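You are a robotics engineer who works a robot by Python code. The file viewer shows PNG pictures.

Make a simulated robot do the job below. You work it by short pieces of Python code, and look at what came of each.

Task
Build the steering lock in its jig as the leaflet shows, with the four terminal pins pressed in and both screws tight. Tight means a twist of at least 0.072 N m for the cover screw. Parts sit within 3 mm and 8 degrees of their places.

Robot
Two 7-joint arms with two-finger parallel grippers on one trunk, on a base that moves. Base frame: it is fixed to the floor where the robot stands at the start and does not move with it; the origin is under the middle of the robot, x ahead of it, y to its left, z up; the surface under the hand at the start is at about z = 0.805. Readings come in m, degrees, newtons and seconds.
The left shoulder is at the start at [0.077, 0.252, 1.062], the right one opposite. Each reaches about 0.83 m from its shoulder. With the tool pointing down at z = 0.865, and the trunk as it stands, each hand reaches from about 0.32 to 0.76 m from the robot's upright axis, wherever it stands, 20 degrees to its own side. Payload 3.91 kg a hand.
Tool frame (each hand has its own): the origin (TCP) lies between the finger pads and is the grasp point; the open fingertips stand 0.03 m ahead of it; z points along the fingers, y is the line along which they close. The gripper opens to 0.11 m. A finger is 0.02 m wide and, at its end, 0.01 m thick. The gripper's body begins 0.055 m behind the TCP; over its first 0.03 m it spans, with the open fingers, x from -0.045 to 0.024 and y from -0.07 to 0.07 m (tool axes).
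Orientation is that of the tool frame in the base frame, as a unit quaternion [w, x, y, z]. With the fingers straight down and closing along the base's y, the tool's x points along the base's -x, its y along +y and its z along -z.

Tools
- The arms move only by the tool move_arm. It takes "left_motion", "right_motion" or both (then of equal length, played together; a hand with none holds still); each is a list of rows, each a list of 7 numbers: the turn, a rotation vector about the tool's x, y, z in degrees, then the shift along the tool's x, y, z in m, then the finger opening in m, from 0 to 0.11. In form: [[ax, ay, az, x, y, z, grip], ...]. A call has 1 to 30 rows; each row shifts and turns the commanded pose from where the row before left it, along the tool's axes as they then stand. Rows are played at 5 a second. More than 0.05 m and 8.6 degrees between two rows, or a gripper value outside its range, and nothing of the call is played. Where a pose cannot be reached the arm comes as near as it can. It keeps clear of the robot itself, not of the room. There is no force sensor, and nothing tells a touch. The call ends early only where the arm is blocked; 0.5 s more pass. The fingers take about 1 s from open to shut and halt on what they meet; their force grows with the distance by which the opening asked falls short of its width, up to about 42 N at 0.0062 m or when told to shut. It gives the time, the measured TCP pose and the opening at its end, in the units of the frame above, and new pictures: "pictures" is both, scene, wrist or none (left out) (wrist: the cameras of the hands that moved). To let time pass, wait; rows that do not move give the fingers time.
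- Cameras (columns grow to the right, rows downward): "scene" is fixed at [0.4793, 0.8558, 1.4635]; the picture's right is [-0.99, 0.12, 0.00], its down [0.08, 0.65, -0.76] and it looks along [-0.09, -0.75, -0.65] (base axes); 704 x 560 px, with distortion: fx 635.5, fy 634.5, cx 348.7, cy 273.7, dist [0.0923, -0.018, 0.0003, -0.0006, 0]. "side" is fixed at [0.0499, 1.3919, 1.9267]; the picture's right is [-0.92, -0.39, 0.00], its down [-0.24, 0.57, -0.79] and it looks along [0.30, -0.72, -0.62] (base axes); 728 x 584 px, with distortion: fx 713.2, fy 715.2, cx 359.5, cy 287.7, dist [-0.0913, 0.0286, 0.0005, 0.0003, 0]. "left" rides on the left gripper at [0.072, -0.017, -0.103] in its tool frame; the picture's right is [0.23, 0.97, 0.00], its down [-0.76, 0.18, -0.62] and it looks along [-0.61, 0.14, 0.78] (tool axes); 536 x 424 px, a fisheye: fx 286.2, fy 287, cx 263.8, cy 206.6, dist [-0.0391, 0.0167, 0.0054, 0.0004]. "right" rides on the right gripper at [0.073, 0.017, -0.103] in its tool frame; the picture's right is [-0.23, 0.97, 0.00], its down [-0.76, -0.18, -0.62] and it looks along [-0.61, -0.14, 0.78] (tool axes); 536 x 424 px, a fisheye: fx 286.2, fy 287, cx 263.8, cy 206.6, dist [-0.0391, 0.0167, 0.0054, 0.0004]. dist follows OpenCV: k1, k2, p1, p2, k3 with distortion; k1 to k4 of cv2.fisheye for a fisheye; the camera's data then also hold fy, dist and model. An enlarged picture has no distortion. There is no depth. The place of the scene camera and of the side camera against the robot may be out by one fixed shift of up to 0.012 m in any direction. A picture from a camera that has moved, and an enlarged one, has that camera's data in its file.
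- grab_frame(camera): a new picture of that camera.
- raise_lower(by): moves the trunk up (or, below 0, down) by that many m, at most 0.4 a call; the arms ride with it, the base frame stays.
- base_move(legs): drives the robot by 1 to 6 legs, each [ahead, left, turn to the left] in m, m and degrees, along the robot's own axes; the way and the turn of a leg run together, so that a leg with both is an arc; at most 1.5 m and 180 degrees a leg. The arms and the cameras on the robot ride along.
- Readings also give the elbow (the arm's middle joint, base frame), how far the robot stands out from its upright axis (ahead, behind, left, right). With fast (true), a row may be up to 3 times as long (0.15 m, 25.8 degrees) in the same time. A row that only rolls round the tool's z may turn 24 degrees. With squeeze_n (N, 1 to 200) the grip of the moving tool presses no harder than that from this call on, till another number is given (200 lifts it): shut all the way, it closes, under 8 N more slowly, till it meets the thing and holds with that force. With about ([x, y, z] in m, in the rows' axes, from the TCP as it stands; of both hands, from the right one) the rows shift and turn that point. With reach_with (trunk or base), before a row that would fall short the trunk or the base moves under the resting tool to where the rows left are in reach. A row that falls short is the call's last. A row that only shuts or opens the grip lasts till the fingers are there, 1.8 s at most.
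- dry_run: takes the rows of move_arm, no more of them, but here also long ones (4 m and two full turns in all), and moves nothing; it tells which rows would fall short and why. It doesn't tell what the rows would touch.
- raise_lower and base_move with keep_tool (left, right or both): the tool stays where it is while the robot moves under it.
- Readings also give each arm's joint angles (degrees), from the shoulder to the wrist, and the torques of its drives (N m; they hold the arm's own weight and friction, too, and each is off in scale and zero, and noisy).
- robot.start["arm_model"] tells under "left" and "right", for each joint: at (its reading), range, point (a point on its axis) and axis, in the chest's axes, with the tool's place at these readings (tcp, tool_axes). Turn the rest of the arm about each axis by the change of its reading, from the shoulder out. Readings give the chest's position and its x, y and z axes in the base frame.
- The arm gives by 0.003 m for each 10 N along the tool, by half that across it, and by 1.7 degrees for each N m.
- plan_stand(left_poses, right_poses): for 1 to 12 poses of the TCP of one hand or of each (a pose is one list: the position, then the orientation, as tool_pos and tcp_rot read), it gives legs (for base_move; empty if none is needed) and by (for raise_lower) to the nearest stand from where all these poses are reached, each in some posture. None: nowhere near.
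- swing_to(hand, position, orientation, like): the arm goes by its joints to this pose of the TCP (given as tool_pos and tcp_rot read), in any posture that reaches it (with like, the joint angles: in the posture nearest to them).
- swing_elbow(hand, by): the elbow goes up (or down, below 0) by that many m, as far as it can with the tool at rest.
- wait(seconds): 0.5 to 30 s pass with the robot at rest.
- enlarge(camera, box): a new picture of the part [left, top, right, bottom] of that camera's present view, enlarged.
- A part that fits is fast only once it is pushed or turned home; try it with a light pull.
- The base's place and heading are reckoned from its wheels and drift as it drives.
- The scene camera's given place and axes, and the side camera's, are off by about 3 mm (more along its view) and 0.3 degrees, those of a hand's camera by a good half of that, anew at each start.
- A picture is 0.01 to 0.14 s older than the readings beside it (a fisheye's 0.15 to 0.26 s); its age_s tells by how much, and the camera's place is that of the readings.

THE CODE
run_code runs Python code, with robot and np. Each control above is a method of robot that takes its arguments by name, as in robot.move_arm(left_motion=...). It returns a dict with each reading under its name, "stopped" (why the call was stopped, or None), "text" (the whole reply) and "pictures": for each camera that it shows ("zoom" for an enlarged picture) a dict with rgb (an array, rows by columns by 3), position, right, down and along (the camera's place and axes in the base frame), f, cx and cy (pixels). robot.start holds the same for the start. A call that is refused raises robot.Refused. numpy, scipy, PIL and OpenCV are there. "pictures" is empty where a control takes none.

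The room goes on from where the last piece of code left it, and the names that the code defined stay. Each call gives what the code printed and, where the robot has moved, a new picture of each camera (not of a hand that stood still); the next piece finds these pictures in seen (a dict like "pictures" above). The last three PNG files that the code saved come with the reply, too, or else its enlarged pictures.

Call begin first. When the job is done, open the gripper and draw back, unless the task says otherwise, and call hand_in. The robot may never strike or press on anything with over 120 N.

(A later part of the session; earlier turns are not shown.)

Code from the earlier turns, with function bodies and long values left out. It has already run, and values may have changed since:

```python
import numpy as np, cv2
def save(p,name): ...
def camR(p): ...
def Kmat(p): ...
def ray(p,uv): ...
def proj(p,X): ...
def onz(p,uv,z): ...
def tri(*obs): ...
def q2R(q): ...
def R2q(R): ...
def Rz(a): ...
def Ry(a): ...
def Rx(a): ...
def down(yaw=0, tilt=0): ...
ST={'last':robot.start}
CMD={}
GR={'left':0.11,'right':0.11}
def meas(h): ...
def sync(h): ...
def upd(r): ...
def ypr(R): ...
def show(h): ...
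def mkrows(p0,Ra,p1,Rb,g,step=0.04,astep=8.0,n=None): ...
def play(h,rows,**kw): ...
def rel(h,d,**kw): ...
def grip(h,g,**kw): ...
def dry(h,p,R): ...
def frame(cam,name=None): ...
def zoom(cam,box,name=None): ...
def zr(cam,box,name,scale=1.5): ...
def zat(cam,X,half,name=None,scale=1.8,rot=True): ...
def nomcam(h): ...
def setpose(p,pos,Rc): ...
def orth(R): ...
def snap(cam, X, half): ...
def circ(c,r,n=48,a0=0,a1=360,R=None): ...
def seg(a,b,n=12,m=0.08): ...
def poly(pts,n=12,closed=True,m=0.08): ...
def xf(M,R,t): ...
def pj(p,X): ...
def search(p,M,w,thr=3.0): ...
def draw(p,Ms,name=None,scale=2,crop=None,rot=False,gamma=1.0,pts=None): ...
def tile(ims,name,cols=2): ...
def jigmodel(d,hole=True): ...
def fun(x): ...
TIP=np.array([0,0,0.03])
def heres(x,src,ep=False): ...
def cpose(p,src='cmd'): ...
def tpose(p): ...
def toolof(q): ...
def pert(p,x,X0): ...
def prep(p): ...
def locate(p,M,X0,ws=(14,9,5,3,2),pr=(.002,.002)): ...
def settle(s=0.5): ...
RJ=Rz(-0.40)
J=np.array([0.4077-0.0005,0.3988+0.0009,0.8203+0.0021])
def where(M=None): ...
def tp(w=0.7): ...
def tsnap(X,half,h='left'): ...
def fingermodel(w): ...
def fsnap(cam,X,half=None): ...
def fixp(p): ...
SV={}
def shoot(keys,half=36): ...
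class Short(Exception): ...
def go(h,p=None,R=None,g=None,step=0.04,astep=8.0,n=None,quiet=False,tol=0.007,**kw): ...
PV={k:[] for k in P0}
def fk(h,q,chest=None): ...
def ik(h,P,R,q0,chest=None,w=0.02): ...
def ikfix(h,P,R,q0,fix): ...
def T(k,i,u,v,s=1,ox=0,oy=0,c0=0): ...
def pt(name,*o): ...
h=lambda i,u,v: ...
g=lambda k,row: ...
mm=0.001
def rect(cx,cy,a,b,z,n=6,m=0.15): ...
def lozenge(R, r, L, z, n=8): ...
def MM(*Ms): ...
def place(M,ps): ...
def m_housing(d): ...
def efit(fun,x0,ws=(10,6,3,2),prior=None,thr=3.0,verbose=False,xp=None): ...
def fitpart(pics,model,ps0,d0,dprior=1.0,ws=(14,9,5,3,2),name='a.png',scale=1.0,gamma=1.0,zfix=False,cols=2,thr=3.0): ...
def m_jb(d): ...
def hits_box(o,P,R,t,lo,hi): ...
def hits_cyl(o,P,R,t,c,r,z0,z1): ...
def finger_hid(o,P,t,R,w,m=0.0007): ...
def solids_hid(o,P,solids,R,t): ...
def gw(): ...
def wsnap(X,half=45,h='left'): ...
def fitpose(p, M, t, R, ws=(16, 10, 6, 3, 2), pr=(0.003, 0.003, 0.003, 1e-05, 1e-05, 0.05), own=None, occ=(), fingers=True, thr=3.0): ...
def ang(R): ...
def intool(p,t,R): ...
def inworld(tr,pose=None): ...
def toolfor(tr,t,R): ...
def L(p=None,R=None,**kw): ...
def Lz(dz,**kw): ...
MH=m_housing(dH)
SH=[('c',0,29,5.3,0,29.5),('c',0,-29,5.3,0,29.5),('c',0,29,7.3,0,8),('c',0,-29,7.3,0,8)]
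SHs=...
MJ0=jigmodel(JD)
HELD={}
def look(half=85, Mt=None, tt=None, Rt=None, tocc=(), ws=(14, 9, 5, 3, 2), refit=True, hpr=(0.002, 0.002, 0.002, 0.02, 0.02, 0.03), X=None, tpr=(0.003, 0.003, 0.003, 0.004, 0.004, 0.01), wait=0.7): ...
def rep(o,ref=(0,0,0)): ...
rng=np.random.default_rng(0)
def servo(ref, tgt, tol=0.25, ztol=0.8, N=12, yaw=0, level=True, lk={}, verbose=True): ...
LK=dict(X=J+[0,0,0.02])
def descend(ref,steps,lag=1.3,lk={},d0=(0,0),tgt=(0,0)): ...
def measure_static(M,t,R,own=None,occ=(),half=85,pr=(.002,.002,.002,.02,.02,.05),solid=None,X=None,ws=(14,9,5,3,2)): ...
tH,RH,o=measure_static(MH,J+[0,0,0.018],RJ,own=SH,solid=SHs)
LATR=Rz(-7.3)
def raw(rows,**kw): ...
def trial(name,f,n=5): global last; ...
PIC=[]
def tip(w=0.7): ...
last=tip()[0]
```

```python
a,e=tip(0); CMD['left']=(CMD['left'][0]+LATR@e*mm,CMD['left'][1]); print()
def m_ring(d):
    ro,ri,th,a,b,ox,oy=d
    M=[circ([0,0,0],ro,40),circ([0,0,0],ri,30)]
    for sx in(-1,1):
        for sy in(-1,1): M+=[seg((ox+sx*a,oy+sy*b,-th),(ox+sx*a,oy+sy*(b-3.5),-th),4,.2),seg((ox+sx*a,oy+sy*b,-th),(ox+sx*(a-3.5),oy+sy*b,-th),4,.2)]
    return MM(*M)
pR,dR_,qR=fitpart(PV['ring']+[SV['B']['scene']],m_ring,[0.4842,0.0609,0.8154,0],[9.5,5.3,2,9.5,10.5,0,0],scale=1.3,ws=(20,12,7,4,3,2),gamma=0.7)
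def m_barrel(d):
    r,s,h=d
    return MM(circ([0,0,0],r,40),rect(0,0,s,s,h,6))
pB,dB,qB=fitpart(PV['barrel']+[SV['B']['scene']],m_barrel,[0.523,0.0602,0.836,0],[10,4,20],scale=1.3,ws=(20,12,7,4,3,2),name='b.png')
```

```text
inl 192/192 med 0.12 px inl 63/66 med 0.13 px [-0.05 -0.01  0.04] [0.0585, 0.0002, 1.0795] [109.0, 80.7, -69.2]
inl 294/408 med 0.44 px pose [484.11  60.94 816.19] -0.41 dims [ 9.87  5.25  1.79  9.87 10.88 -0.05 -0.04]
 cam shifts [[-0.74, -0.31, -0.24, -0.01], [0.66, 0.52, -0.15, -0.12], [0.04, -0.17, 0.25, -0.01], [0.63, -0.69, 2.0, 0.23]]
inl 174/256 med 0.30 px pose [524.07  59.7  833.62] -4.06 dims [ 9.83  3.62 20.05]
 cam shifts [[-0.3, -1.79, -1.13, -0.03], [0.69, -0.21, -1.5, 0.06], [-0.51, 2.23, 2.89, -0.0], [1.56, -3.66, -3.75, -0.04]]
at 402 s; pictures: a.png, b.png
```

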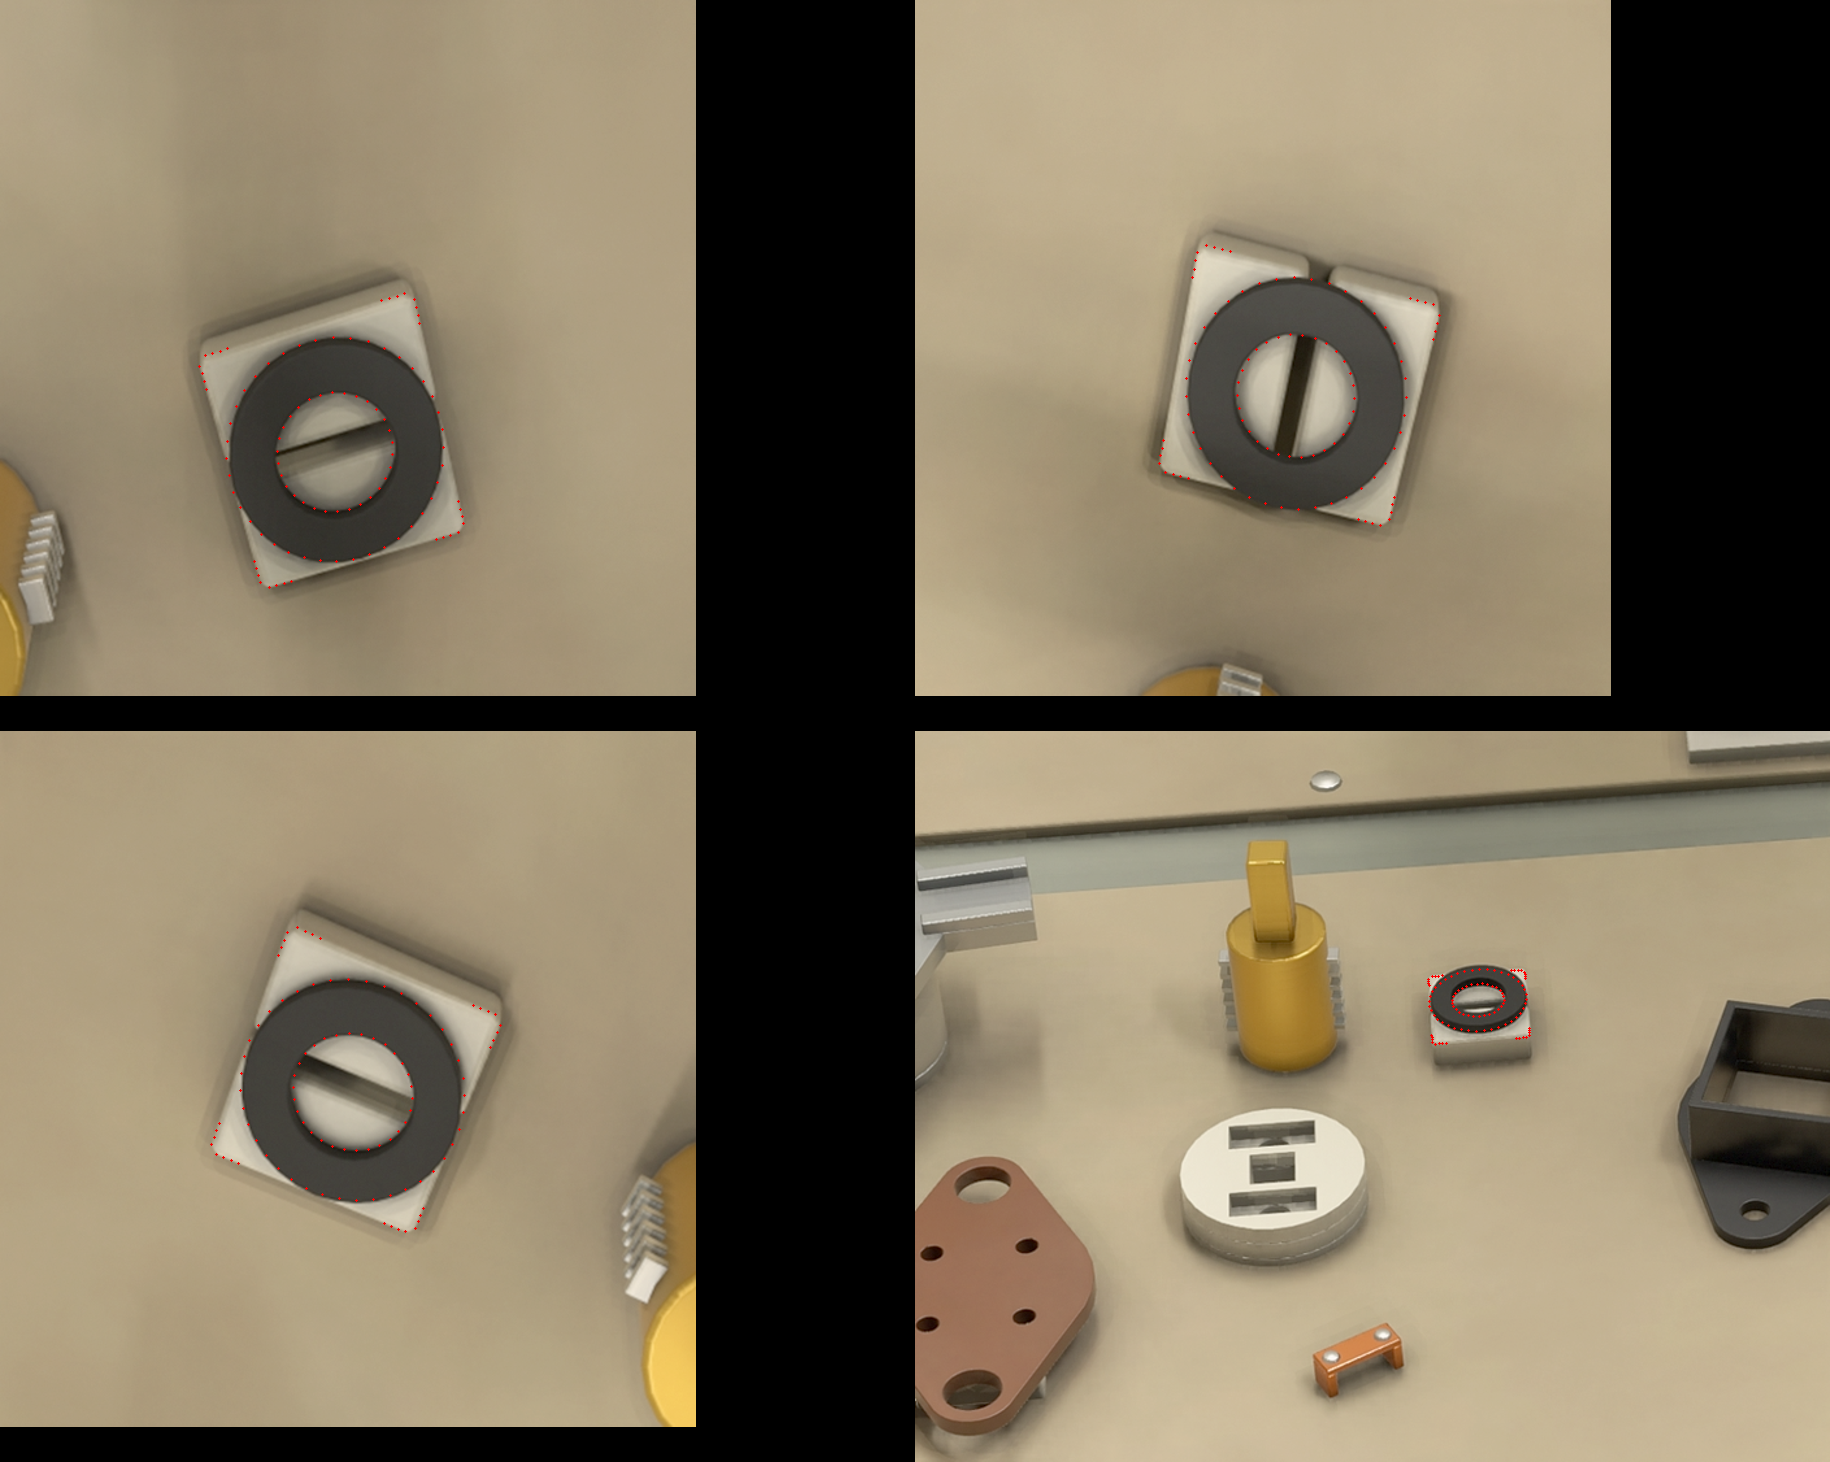

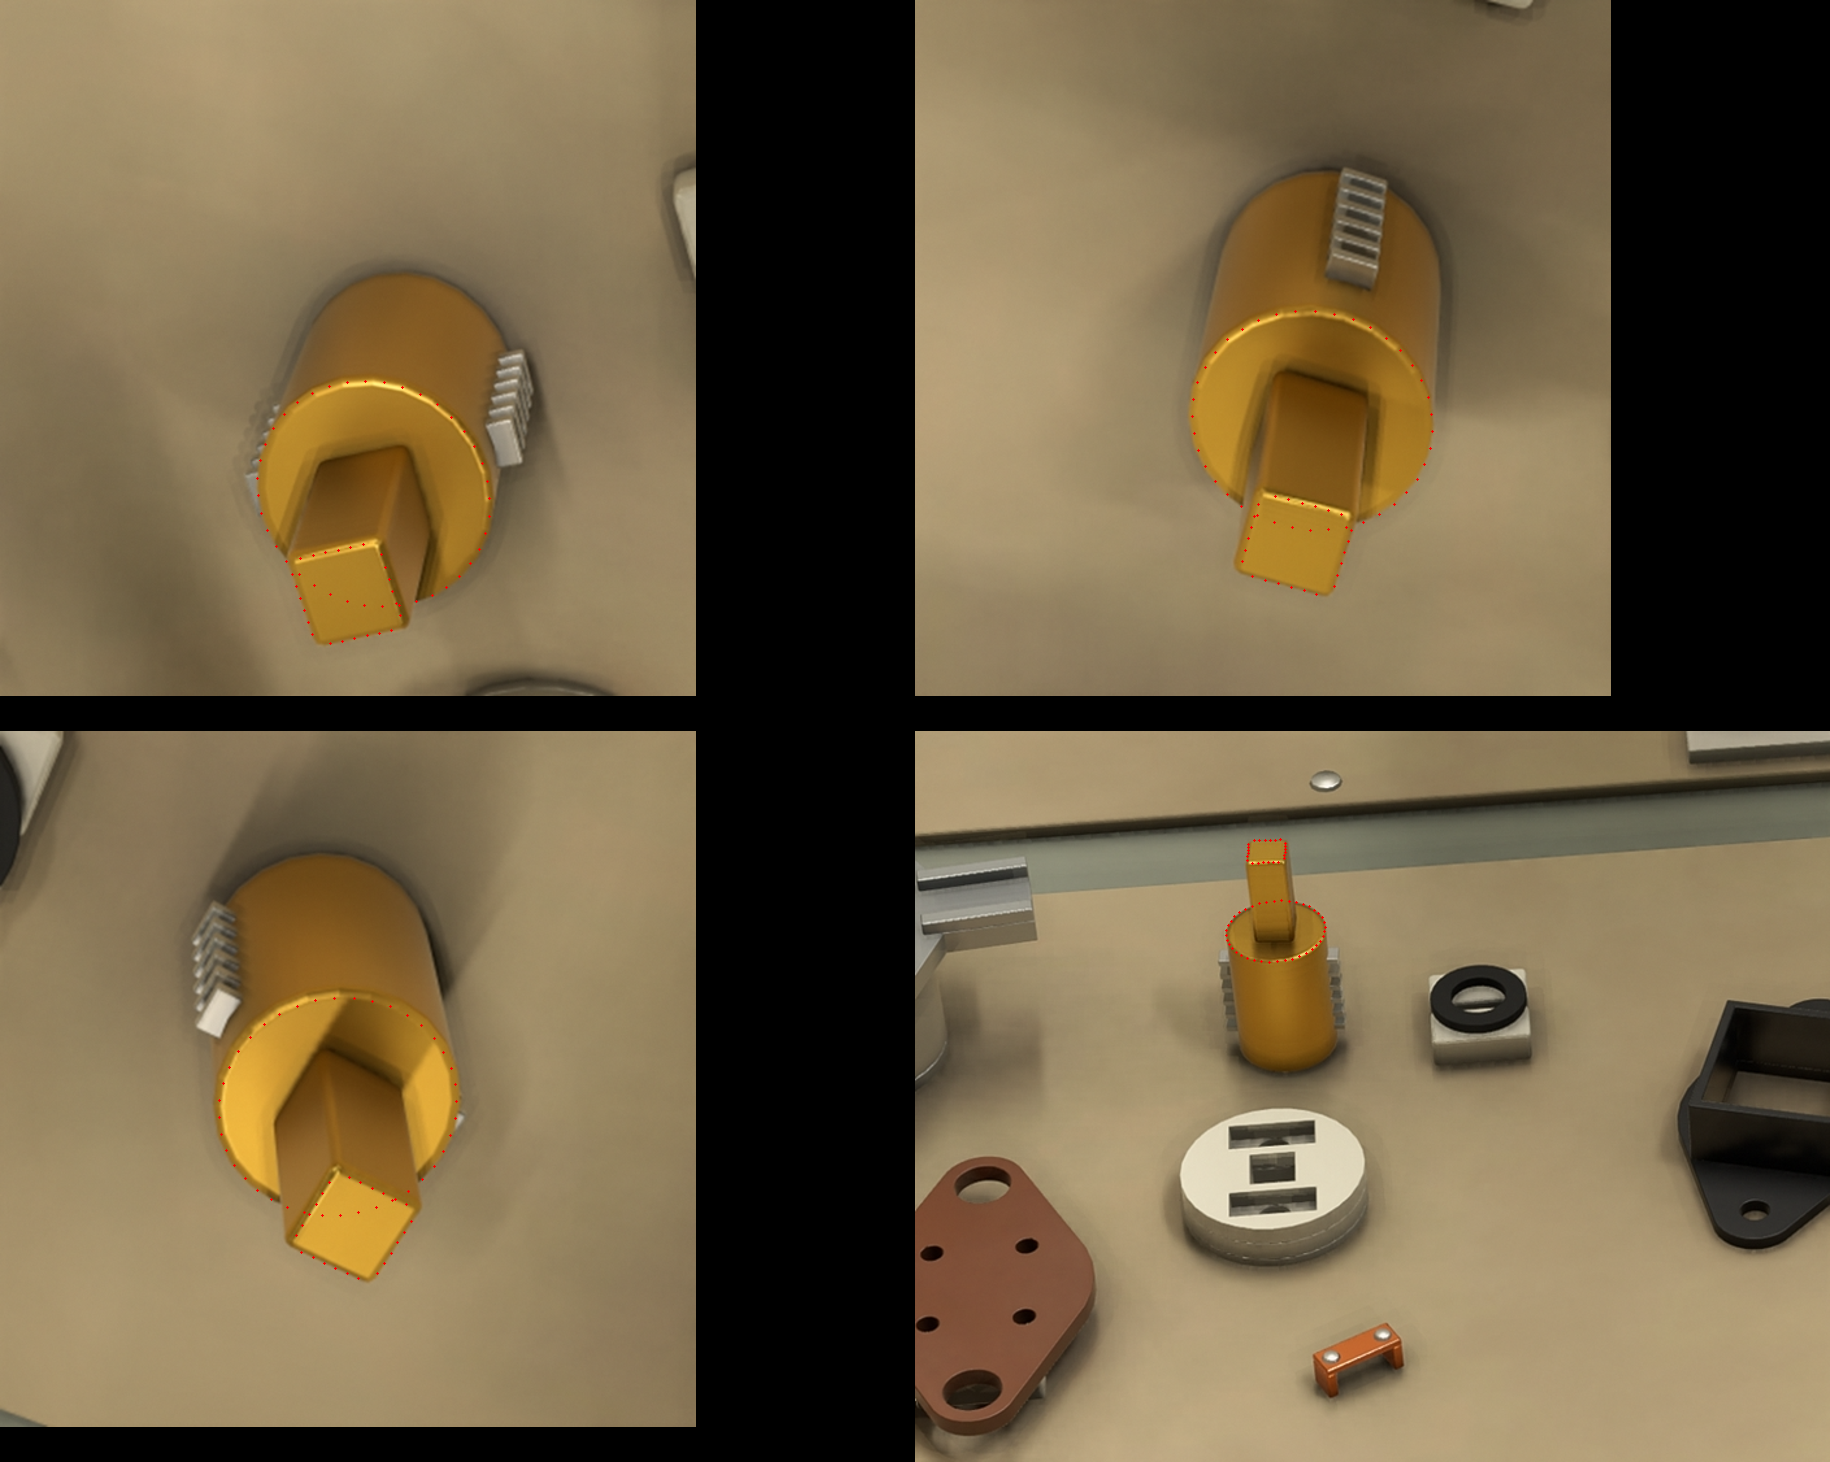

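```python
lib8=r'''
def wallsil(o,M,z0,z1,inner=False,both=False):
    # M: counter-clockwise outline (mm); o: camera (mm, part frame). Takes the lower edge where the wall is seen.
    n=np.c_[M[:,4],-M[:,3]]*(-1 if inner else 1); vis=((o[:2]-M[:,:2])*n).sum(1)>0
    A=M.copy(); A[:,2]=np.where(vis,z0,z1); return A
def cylsil(o,c,r,z0,z1,n=32,sides=0):
    M=[wallsil(o,circ([c[0],c[1],0],r,n),z0,z1)]
    if sides: M.append(cylsides(o,c,r,z0,z1,sides))
    return np.vstack(M)
def cylsides(o,c,r,z0,z1,n):
    d=o[:2]-np.array(c[:2]); a=np.arctan2(d[1],d[0]); b=np.arccos(min(1,r/np.linalg.norm(d)))
    return np.vstack([seg((c[0]+r*np.cos(a+s*b),c[1]+r*np.sin(a+s*b),z0),(c[0]+r*np.cos(a+s*b),c[1]+r*np.sin(a+s*b),z1),n) for s in(-1,1)])
def near(o,c,r,z,n=16,span=75):
    a=np.degrees(np.arctan2(o[1]-c[1],o[0]-c[0])); return circ([c[0],c[1],z],r,n,a-span,a+span)
def far(o,c,r,z,n=16,span=75):
    a=np.degrees(np.arctan2(o[1]-c[1],o[0]-c[0]))+180; return circ([c[0],c[1],z],r,n,a-span,a+span)
def fitpart(pics,model,ps0,d0,dprior=1.0,ws=(20,12,7,4,3,2),name='a.png',scale=1.0,gamma=1.0,zfix=False,cols=2,thr=3.0,own=None,crop=None,wp=.0007):
    d0=np.array(d0,float); nd=len(d0); X0=np.array(ps0[:3]); R_=Rz(ps0[3])
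    for p in pics: prep(p)
    os_=[R_.T@(p['position']-X0)*1000 for p in pics]
    vis=[~solids_hid(o*mm,model(d0,o)[:,:3],own or [],np.eye(3),np.zeros(3)) for o in os_]
    def fun(x):
        return [(pert(p,np.r_[x[4+nd+4*i:7+nd+4*i],0,0,x[7+nd+4*i]],X0),place(model(x[4:4+nd],os_[i])[vis[i]],x[:4])) for i,p in enumerate(pics)]
    pp=sum([([wp]*3+[.004] if p['cam'] in('left','right') else [.002]*3+[.005]) for p in pics],[])
    x0=np.r_[ps0,d0,np.zeros(4*len(pics))]
    pz=[.01,.01,1e-6 if zfix else .01,10]
    x,info=efit(fun,x0,ws=ws[:3],prior=pz+[1e-3]*nd+[v*0.3 for v in pp],thr=thr)
    x,info=efit(fun,x,ws=ws[2:],prior=pz+list(np.broadcast_to(dprior,nd))+[v*0.3 for v in pp],thr=thr,xp=x0)
    print(info,'pose',(x[:3]*1000).round(2),x[3].round(2),'dims',x[4:4+nd].round(2)); print(' cam shifts',(x[4+nd:].reshape(-1,4)*[1000,1000,1000,57.3]).round(2).tolist())
    if name:
        ims=[]
        for p,M in fun(x):
            if crop:
                uv=pj(p,M[:,:3]); c=(uv.min(0)+uv.max(0))/2; h=(uv.max(0)-uv.min(0)).max()*0.7+8
                ims.append(draw(p,[M],scale=crop/(2*h),gamma=gamma,crop=(c[0]-h,c[1]-h,c[0]+h,c[1]+h)))
            else: ims.append(draw(p,[M],scale=scale,gamma=gamma))
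        tile(ims,name,cols)
    return x[:4],x[4:4+nd],[p for p,M in fun(x)]
_fitpose0=fitpose
def fitpose(p,M,t,R,**kw):
    if callable(M): M=M(R.T@(p['position']-t)*1000)
    return _fitpose0(p,M,t,R,**kw)
def cropdraw(p,Ms,size=600,gamma=1.0,pad=0.7):
    uv=pj(p,np.vstack([M[:,:3] for M in Ms])); c=(uv.min(0)+uv.max(0))/2; h=(uv.max(0)-uv.min(0)).max()*pad+8
    return draw(p,Ms,scale=size/(2*h),gamma=gamma,crop=(c[0]-h,c[1]-h,c[0]+h,c[1]+h))
'''
open('lib8.py','w').write(lib8); exec(lib8)
def m_ringonly(d,o):
    ro,ri,th=d[:3]
    return MM(cylsil(o,(0,0),ro,-th,0,40),wallsil(o,circ([0,0,0],ri,30),-th,0,inner=True))
def m_ring(d,o):
    ro,ri,th,a,b,H=d
    M=[]
    for sx in(-1,1):
        for sy in(-1,1):
            for p,q,n in(((sx*a,sy*b),(sx*a,sy*(b-4)),(sx,0)),((sx*a,sy*b),(sx*(a-4),sy*b),(0,sy))):
                z=-th-H if (o[:2]-p)@n>0 else -th
                M.append(seg((*p,z),(*q,z),4,.25))
    return np.vstack([m_ringonly(d,o),MM(*M)])
pR,dR_,qR=fitpart(PV['ring']+[SV['B']['scene']],m_ring,[0.4842,0.0609,0.8154,-0.4],[9.7,5.5,2.2,10,11,8],gamma=0.7,crop=600)
def m_barrel(d,o):
    r,s,h,H=d
    return MM(cylsil(o,(0,0),r,-H+.3,-.2,40,5),wallsil(o,rect(0,0,s,s,h,6),h,h-.2),*[seg((sx*s*.97,sy*s*.97,3),(sx*s*.97,sy*s*.97,h),5) for sx,sy in sqsil(o,s)])
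def sqsil(o,s):
    c=[(1,1),(-1,1),(-1,-1),(1,-1)]; a0=np.arctan2(-o[1],-o[0])
    a=[(np.arctan2(y*s-o[1],x*s-o[0])-a0+np.pi)%(2*np.pi) for x,y in c]; return [c[int(np.argmin(a))],c[int(np.argmax(a))]]
SB=[('b',(-4.2,-4.2,0),(4.2,4.2,19)),]
pB,dB,qB=fitpart(PV['barrel']+[SV['B']['scene']],m_barrel,[0.523,0.0602,0.8355,-3],[10,3.9,20,30],name='b.png',crop=600,own=[('b',(-3.6,-3.6,0),(3.6,3.6,19)),('b',(-12.5,-2.3,-26),(12.5,2.3,-6))])
```

```text
inl 367/408 med 0.15 px pose [484.13  60.88 816.67] -0.47 dims [ 9.68  5.5   2.    9.87 10.55  7.45]
 cam shifts [[-0.7, -0.48, -0.41, -0.02], [0.58, 0.45, -0.24, 0.04], [0.04, 0.12, 0.51, -0.03], [0.67, -0.73, 1.17, 0.02]]
inl 244/286 med 0.34 px pose [523.5   60.13 834.86] -4.73 dims [ 9.96  3.91 19.86 28.65]
 cam shifts [[-0.62, -1.15, -0.15, -0.03], [0.37, 0.39, -0.5, 0.04], [0.14, 0.86, 0.74, -0.03], [0.89, -0.81, -0.79, 0.03]]
at 402 s; pictures: a.png, b.png
```

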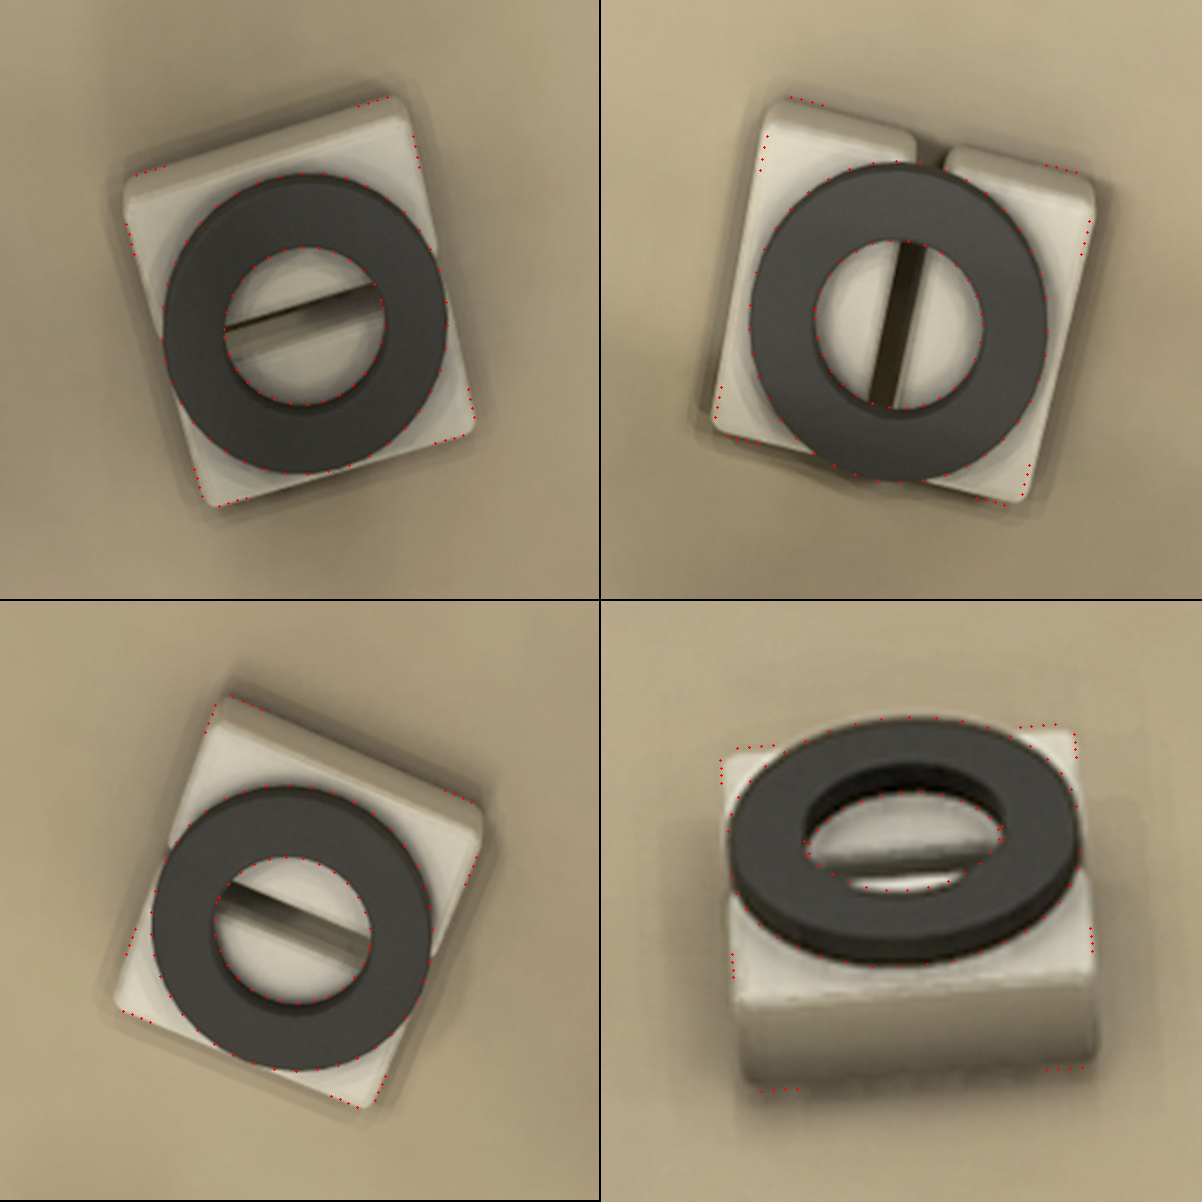

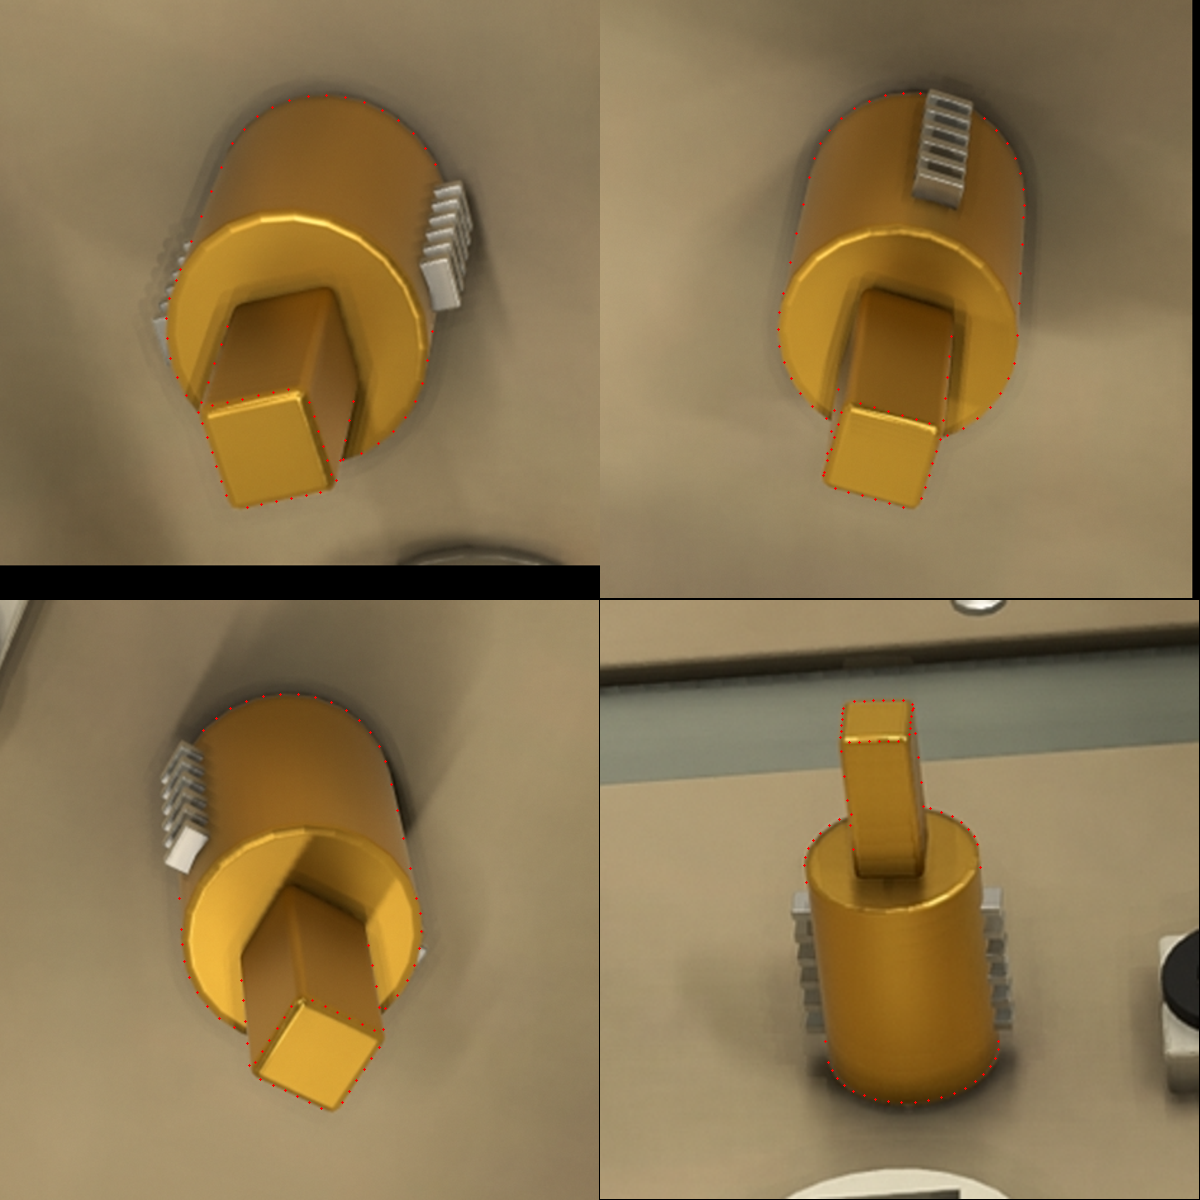

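```python
lib9=r'''
LATR=Rz(-7.3)
def raw(rows,**kw):
    c,Rc=CMD['left']
    r=upd(robot.move_arm(left_motion=[[0,0,0,*map(float,Rc.T@LATR@np.array(r,float)*mm),GR['left']] for r in rows],**kw))
    if r.get('stopped'):
        print(r['text'])
        for k in CMD: sync(k)
        raise Short(r['stopped'])
    CMD['left']=(c+LATR@np.sum(rows,0)*mm,Rc)
def lstep(e,tol,amp=2.5):
    # e: error (world, mm). One correction on the 1 mm lattice; True when within tol
    e=LATR.T@np.array(e,float); tol=np.broadcast_to(tol,3); bad=abs(e)>tol
    if not bad.any(): return True
    frac=bad&(abs(e-np.round(e))>tol*0.9)
    d=np.where(bad,np.where(frac,-e*np.where(abs(e)<0.8,0.55,1),-np.round(e)),0)
    a=amp*frac*np.array([rng.choice([-1,1]),rng.choice([-1,1]),1])
    k=int(np.ceil(np.linalg.norm(d)/4))
    rows=[d/k]*(k-1)+([d/k+a,-a] if frac.any() else [d/k])
    raw(rows); return False
def see(M,t,R,half=40,wait=0.7,**kw):
    if wait: settle(wait)
    p=wsnap(t,half); t2,R2,Wm,info=fitpose(p,M,t,R,**kw); return t2,R2,p,Wm,info
def align(M,t,R,off,tol=(.35,.35,.4),N=10,half=40,amp=2.5,**kw):
    # bring the fingertips' centre to off (mm, world axes) from the part's origin
    for i in range(N):
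        t,R,p,Wm,info=see(M,t,R,half,**kw); c,Rc=CMD['left']
        e=(c+Rc@TIP-t)*1000-np.array(off); print(i,'err',e.round(2),'yaw',ang(R)[0],info)
        if i==N-1 or lstep(e,tol,amp): break
    return t,R,p,Wm
def tipto(P,R=None,**kw):
    R=CMD['left'][1] if R is None else R
    return L(np.array(P)-R@TIP,R,**kw)
'''
open('lib9.py','w').write(lib9); exec(lib9)
dRing=np.array([9.7,5.5,2.0,9.87,10.55,7.45]); MR=lambda o:m_ring(dRing,o); MRo=lambda o:m_ringonly(dRing,o)
L([J[0],J[1],0.94],down(0),g=0.04)
L([0.484,0.061,0.93],down(-45)); tipto([0.484,0.061,0.868],g=0.026)
t,R,p,Wm=align(MR,np.array([0.4841,0.0609,0.816]),Rz(-0.4),(0,0,50),tol=(.6,.6,1.2),ws=(24,14,8,4,2),pr=(.002,.002,.001,1e-5,1e-5,.01))
cropdraw(p,[Wm],700,0.7).save('a.png'); print(t,gw())
```

```text
left t 402.9 pos [0.4072 0.4    0.9384] yaw/tilt/roll [0.23 0.12 0.23] grip 0.052 meas-cmd mm [ 0.   0.3 -1.6] rot [ 0.23 -0.11  0.23]
left t 405.3 pos [0.4857 0.0626 0.9289] yaw/tilt/roll [-45.03  -0.     0.  ] grip 0.0397 meas-cmd mm [ 1.7  1.6 -1.1] rot [ 0.    0.   -0.03]
left t 406.1 pos [0.4848 0.0628 0.8952] yaw/tilt/roll [-45.03  -0.11  -0.04] grip 0.026 meas-cmd mm [ 0.8  1.8 -2.8] rot [ 0.04  0.11 -0.03]
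0 err [-0.21  1.75  0.57] yaw -0.2 inl 99/102 med 0.31 px
1 err [-0.58 -1.35  1.42] yaw -0.03 inl 93/102 med 0.32 px
2 err [-0.45 -0.2   0.42] yaw -0.08 inl 96/102 med 0.32 px
[0.4843 0.0602 0.8166] 0.026
at 409 s; pictures: scene, left, side, a.png
```

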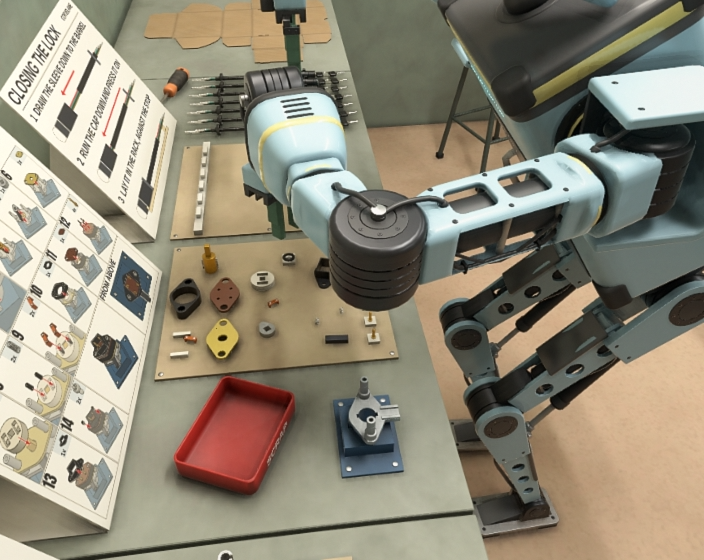

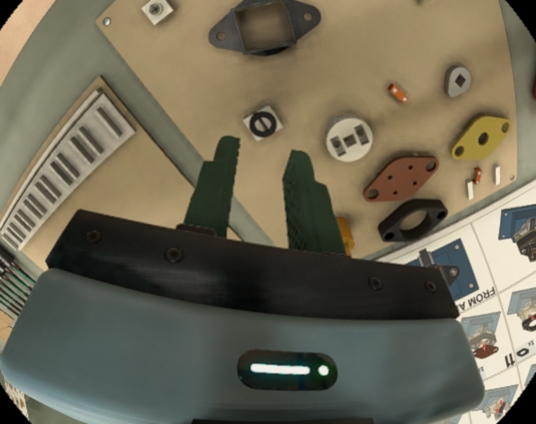

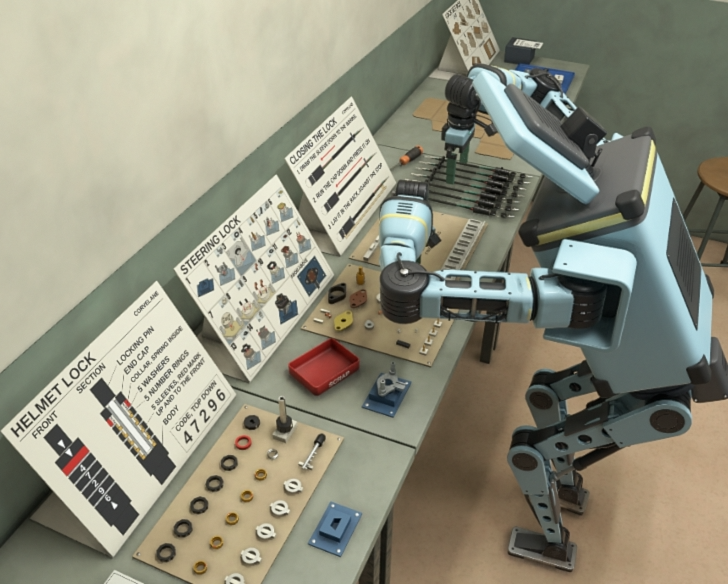

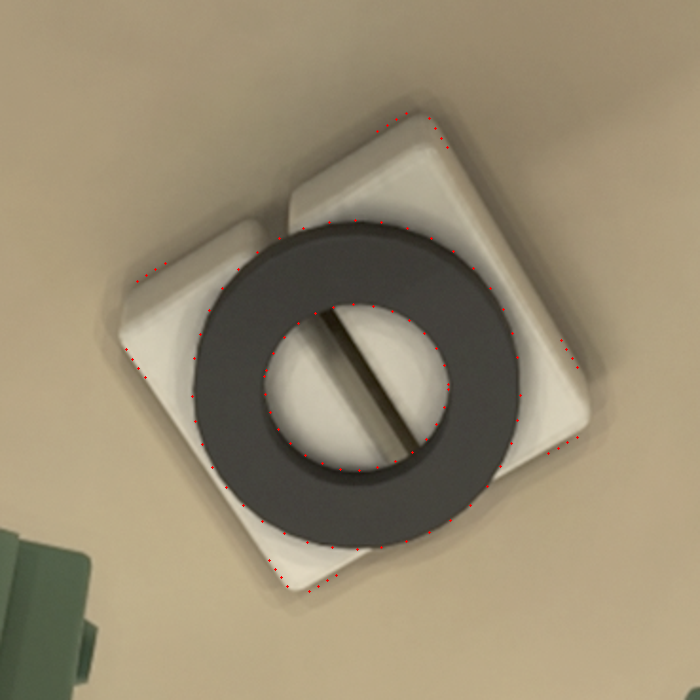

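```python
a=fsnap('scene',[0.60,0.07,0.82]); b=zoom('scene',[150,215,410,395])
tile([draw(a,[],scale=1.2),draw(b,[],scale=1.2)],'a.png')
```

```text
at 409 s; pictures: a.png
```

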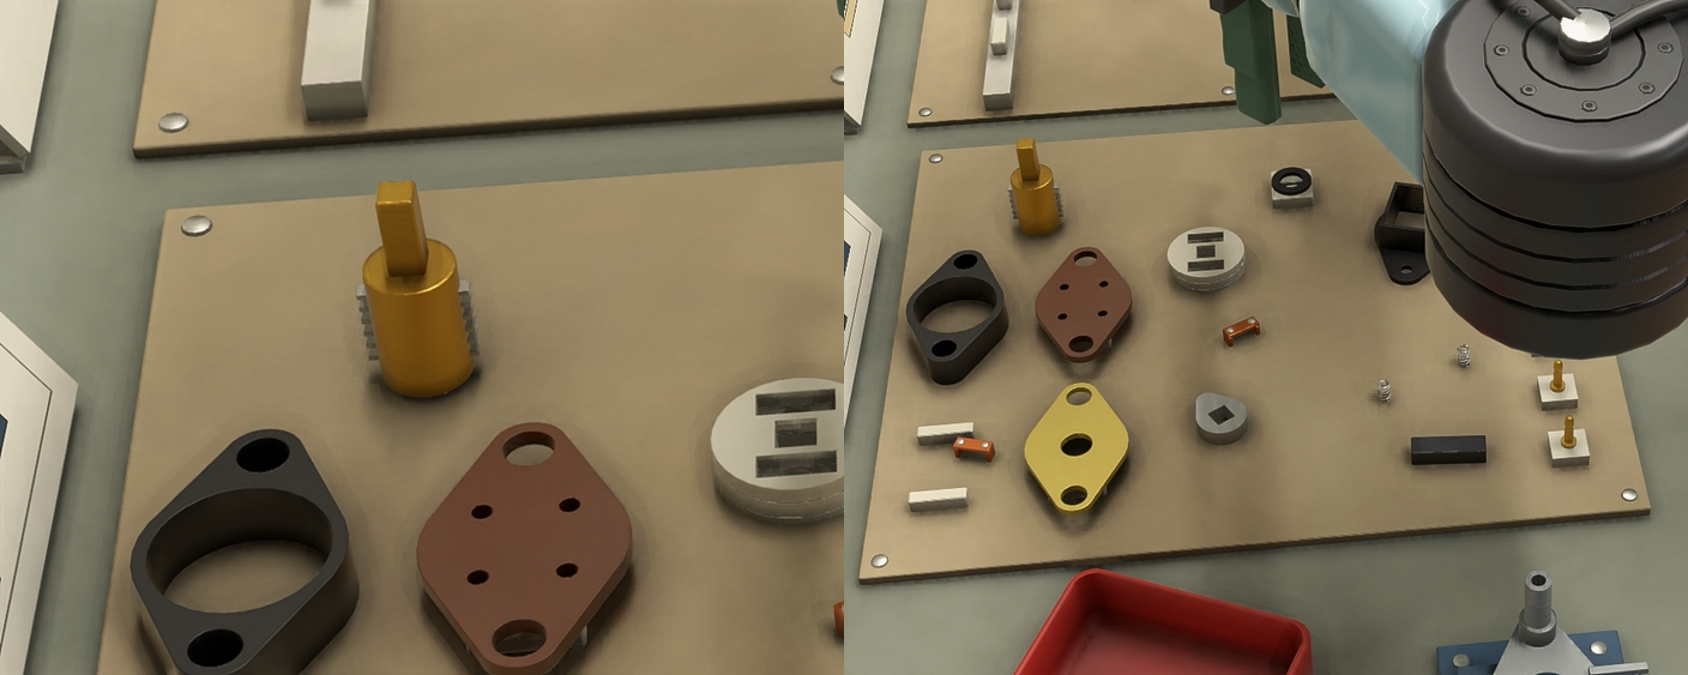

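```python
grip('left',0.023)
tipto(t+[0,0,0.004],step=0.015)
t,R,p,Wm=align(MR,t,R,(0,0,3),tol=(.4,.4,.7),ws=(24,14,8,4,2),pr=(.002,.002,.001,1e-5,1e-5,.01))
ims=[cropdraw(p,[Wm],600,0.7,pad=0.9)]
for i in range(7):
    raw([(0,0,-1)]); t,R,p,Wm,info=see(MR,t,R,ws=(14,8,4,2),pr=(.002,.002,.002,1e-5,1e-5,.01)); c,Rc=CMD['left']; e=(c+Rc@TIP-t)*1000; print(e.round(2),info)
    if i>=3 and prev-e[2]<0.5: break
    prev=e[2]
ims.append(cropdraw(p,[Wm],600,0.7,pad=0.9)); f=fsnap('side',t); ims.append(cropdraw(f,[place(MR(f['position']*1000),[*t,0])],600,pad=2)); tile(ims,'a.png',3); print(gw())
```

```text
left t 409.8 pos [0.4831 0.0614 0.8955] yaw/tilt/roll [-45.03  -0.11  -0.04] grip 0.0231 meas-cmd mm [-0.8  1.4 -1.5] rot [ 0.04  0.11 -0.03]
left t 411.0 pos [0.4835 0.0595 0.8487] yaw/tilt/roll [-45.03  -0.11  -0.04] grip 0.0231 meas-cmd mm [-0.8 -0.7 -1.9] rot [ 0.04  0.11 -0.03]
0 err [-0.69 -1.35  1.44] yaw -1.41 inl 73/89 med 0.25 px
1 err [0.32 0.54 0.69] yaw -1.7 inl 67/88 med 0.26 px
2 err [0.26 0.   0.69] yaw -1.75 inl 70/86 med 0.25 px
[ 0.26 -0.05  2.64] inl 70/87 med 0.26 px
[0.21 0.01 1.75] inl 69/86 med 0.27 px
[ 0.22 -0.01  0.7 ] inl 67/86 med 0.24 px
[ 0.22 -0.02 -0.32] inl 67/85 med 0.23 px
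[ 0.22 -0.01 -1.29] inl 74/85 med 0.21 px
[ 0.19  0.   -2.24] inl 74/84 med 0.24 px
[ 0.28 -0.06 -2.51] inl 74/84 med 0.22 px
0.0231
at 423 s; pictures: scene, left, side, a.png
```

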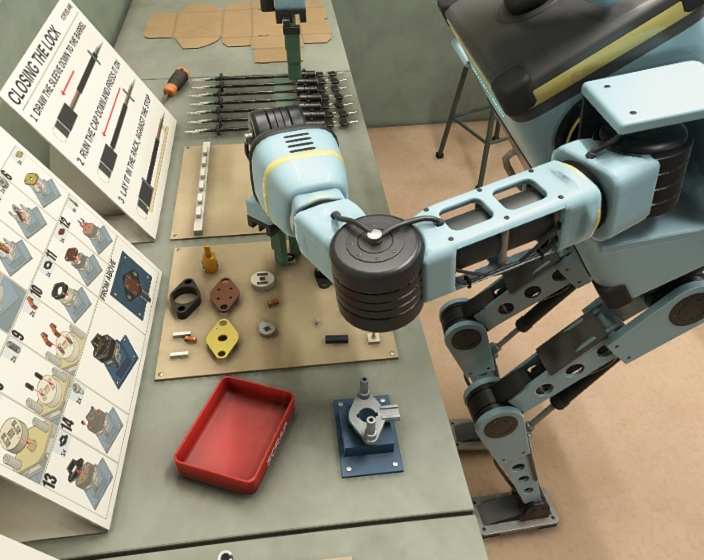

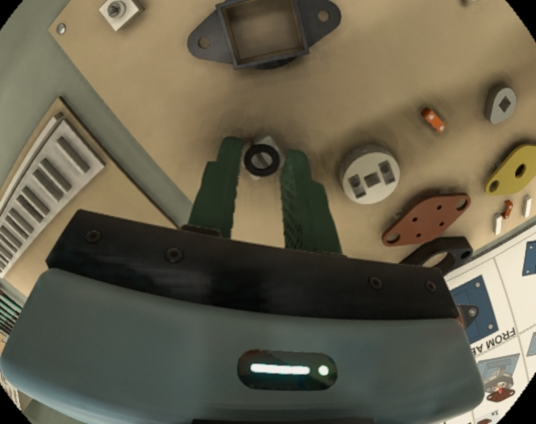

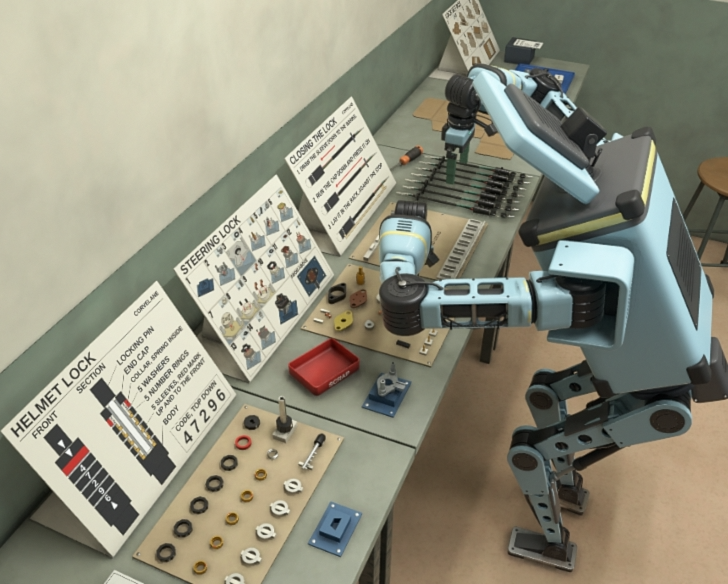

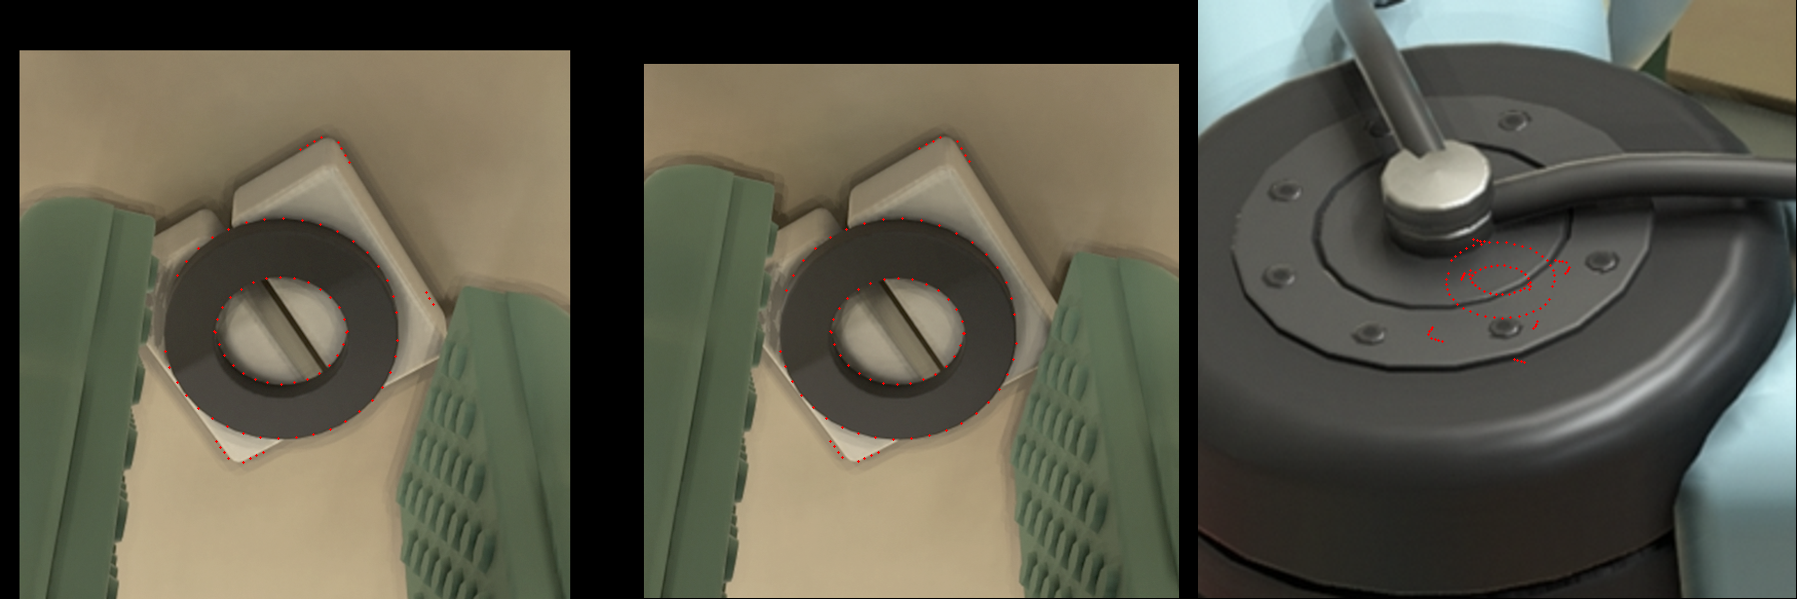

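```python
raw([(0,0,1)]); t,R,p,Wm,info=see(MR,t,R,ws=(14,8,4,2),pr=(.002,.002,.002,1e-5,1e-5,.01)); c,Rc=CMD['left']; print(((c+Rc@TIP-t)*1000).round(2),info)
grip('left',0.0,squeeze_n=7); settle(1); print(gw())
t,R,p,Wm,info=see(MRo,t,R,ws=(14,8,4,2),pr=(.002,.002,.002,.05,.05,1e-5)); print(intool(p,t,R)[0]*1000,ang(R),info); im1=cropdraw(p,[Wm],600,0.7,pad=0.9)
tr=intool(p,t,R); raw([(0,0,2)]*4); Lz(0.02,step=0.01)
t,R,p,Wm,info=see(MRo,*inworld(tr),ws=(14,8,4,2),pr=(.002,.002,.002,.05,.05,1e-5)); tr=intool(p,t,R); print(tr[0]*1000,ang(R),info,gw())
tile([im1,cropdraw(p,[Wm],600,0.7,pad=0.9)],'a.png')
```

```text
[ 0.1   0.04 -1.51] inl 76/85 med 0.25 px
left t 424.8 pos [0.4846 0.0621 0.8437] yaw/tilt/roll [-45.03  -0.11  -0.04] grip 0.0187 meas-cmd mm [-0.1  0.8  0.1] rot [ 0.04  0.11 -0.03]
0.0185
[ 0.0999  0.0091 26.9729] [-2.78  4.08 -5.17] inl 52/54 med 0.15 px
left t 428.5 pos [0.4837 0.0622 0.871 ] yaw/tilt/roll [-45.03  -0.     0.  ] grip 0.0185 meas-cmd mm [-1.   0.9 -0.6] rot [ 0.    0.   -0.03]
[-0.0274  0.0542 27.1879] [-2.79  3.56 -5.35] inl 54/54 med 0.27 px 0.0185
at 429 s; pictures: scene, left, side, a.png
```

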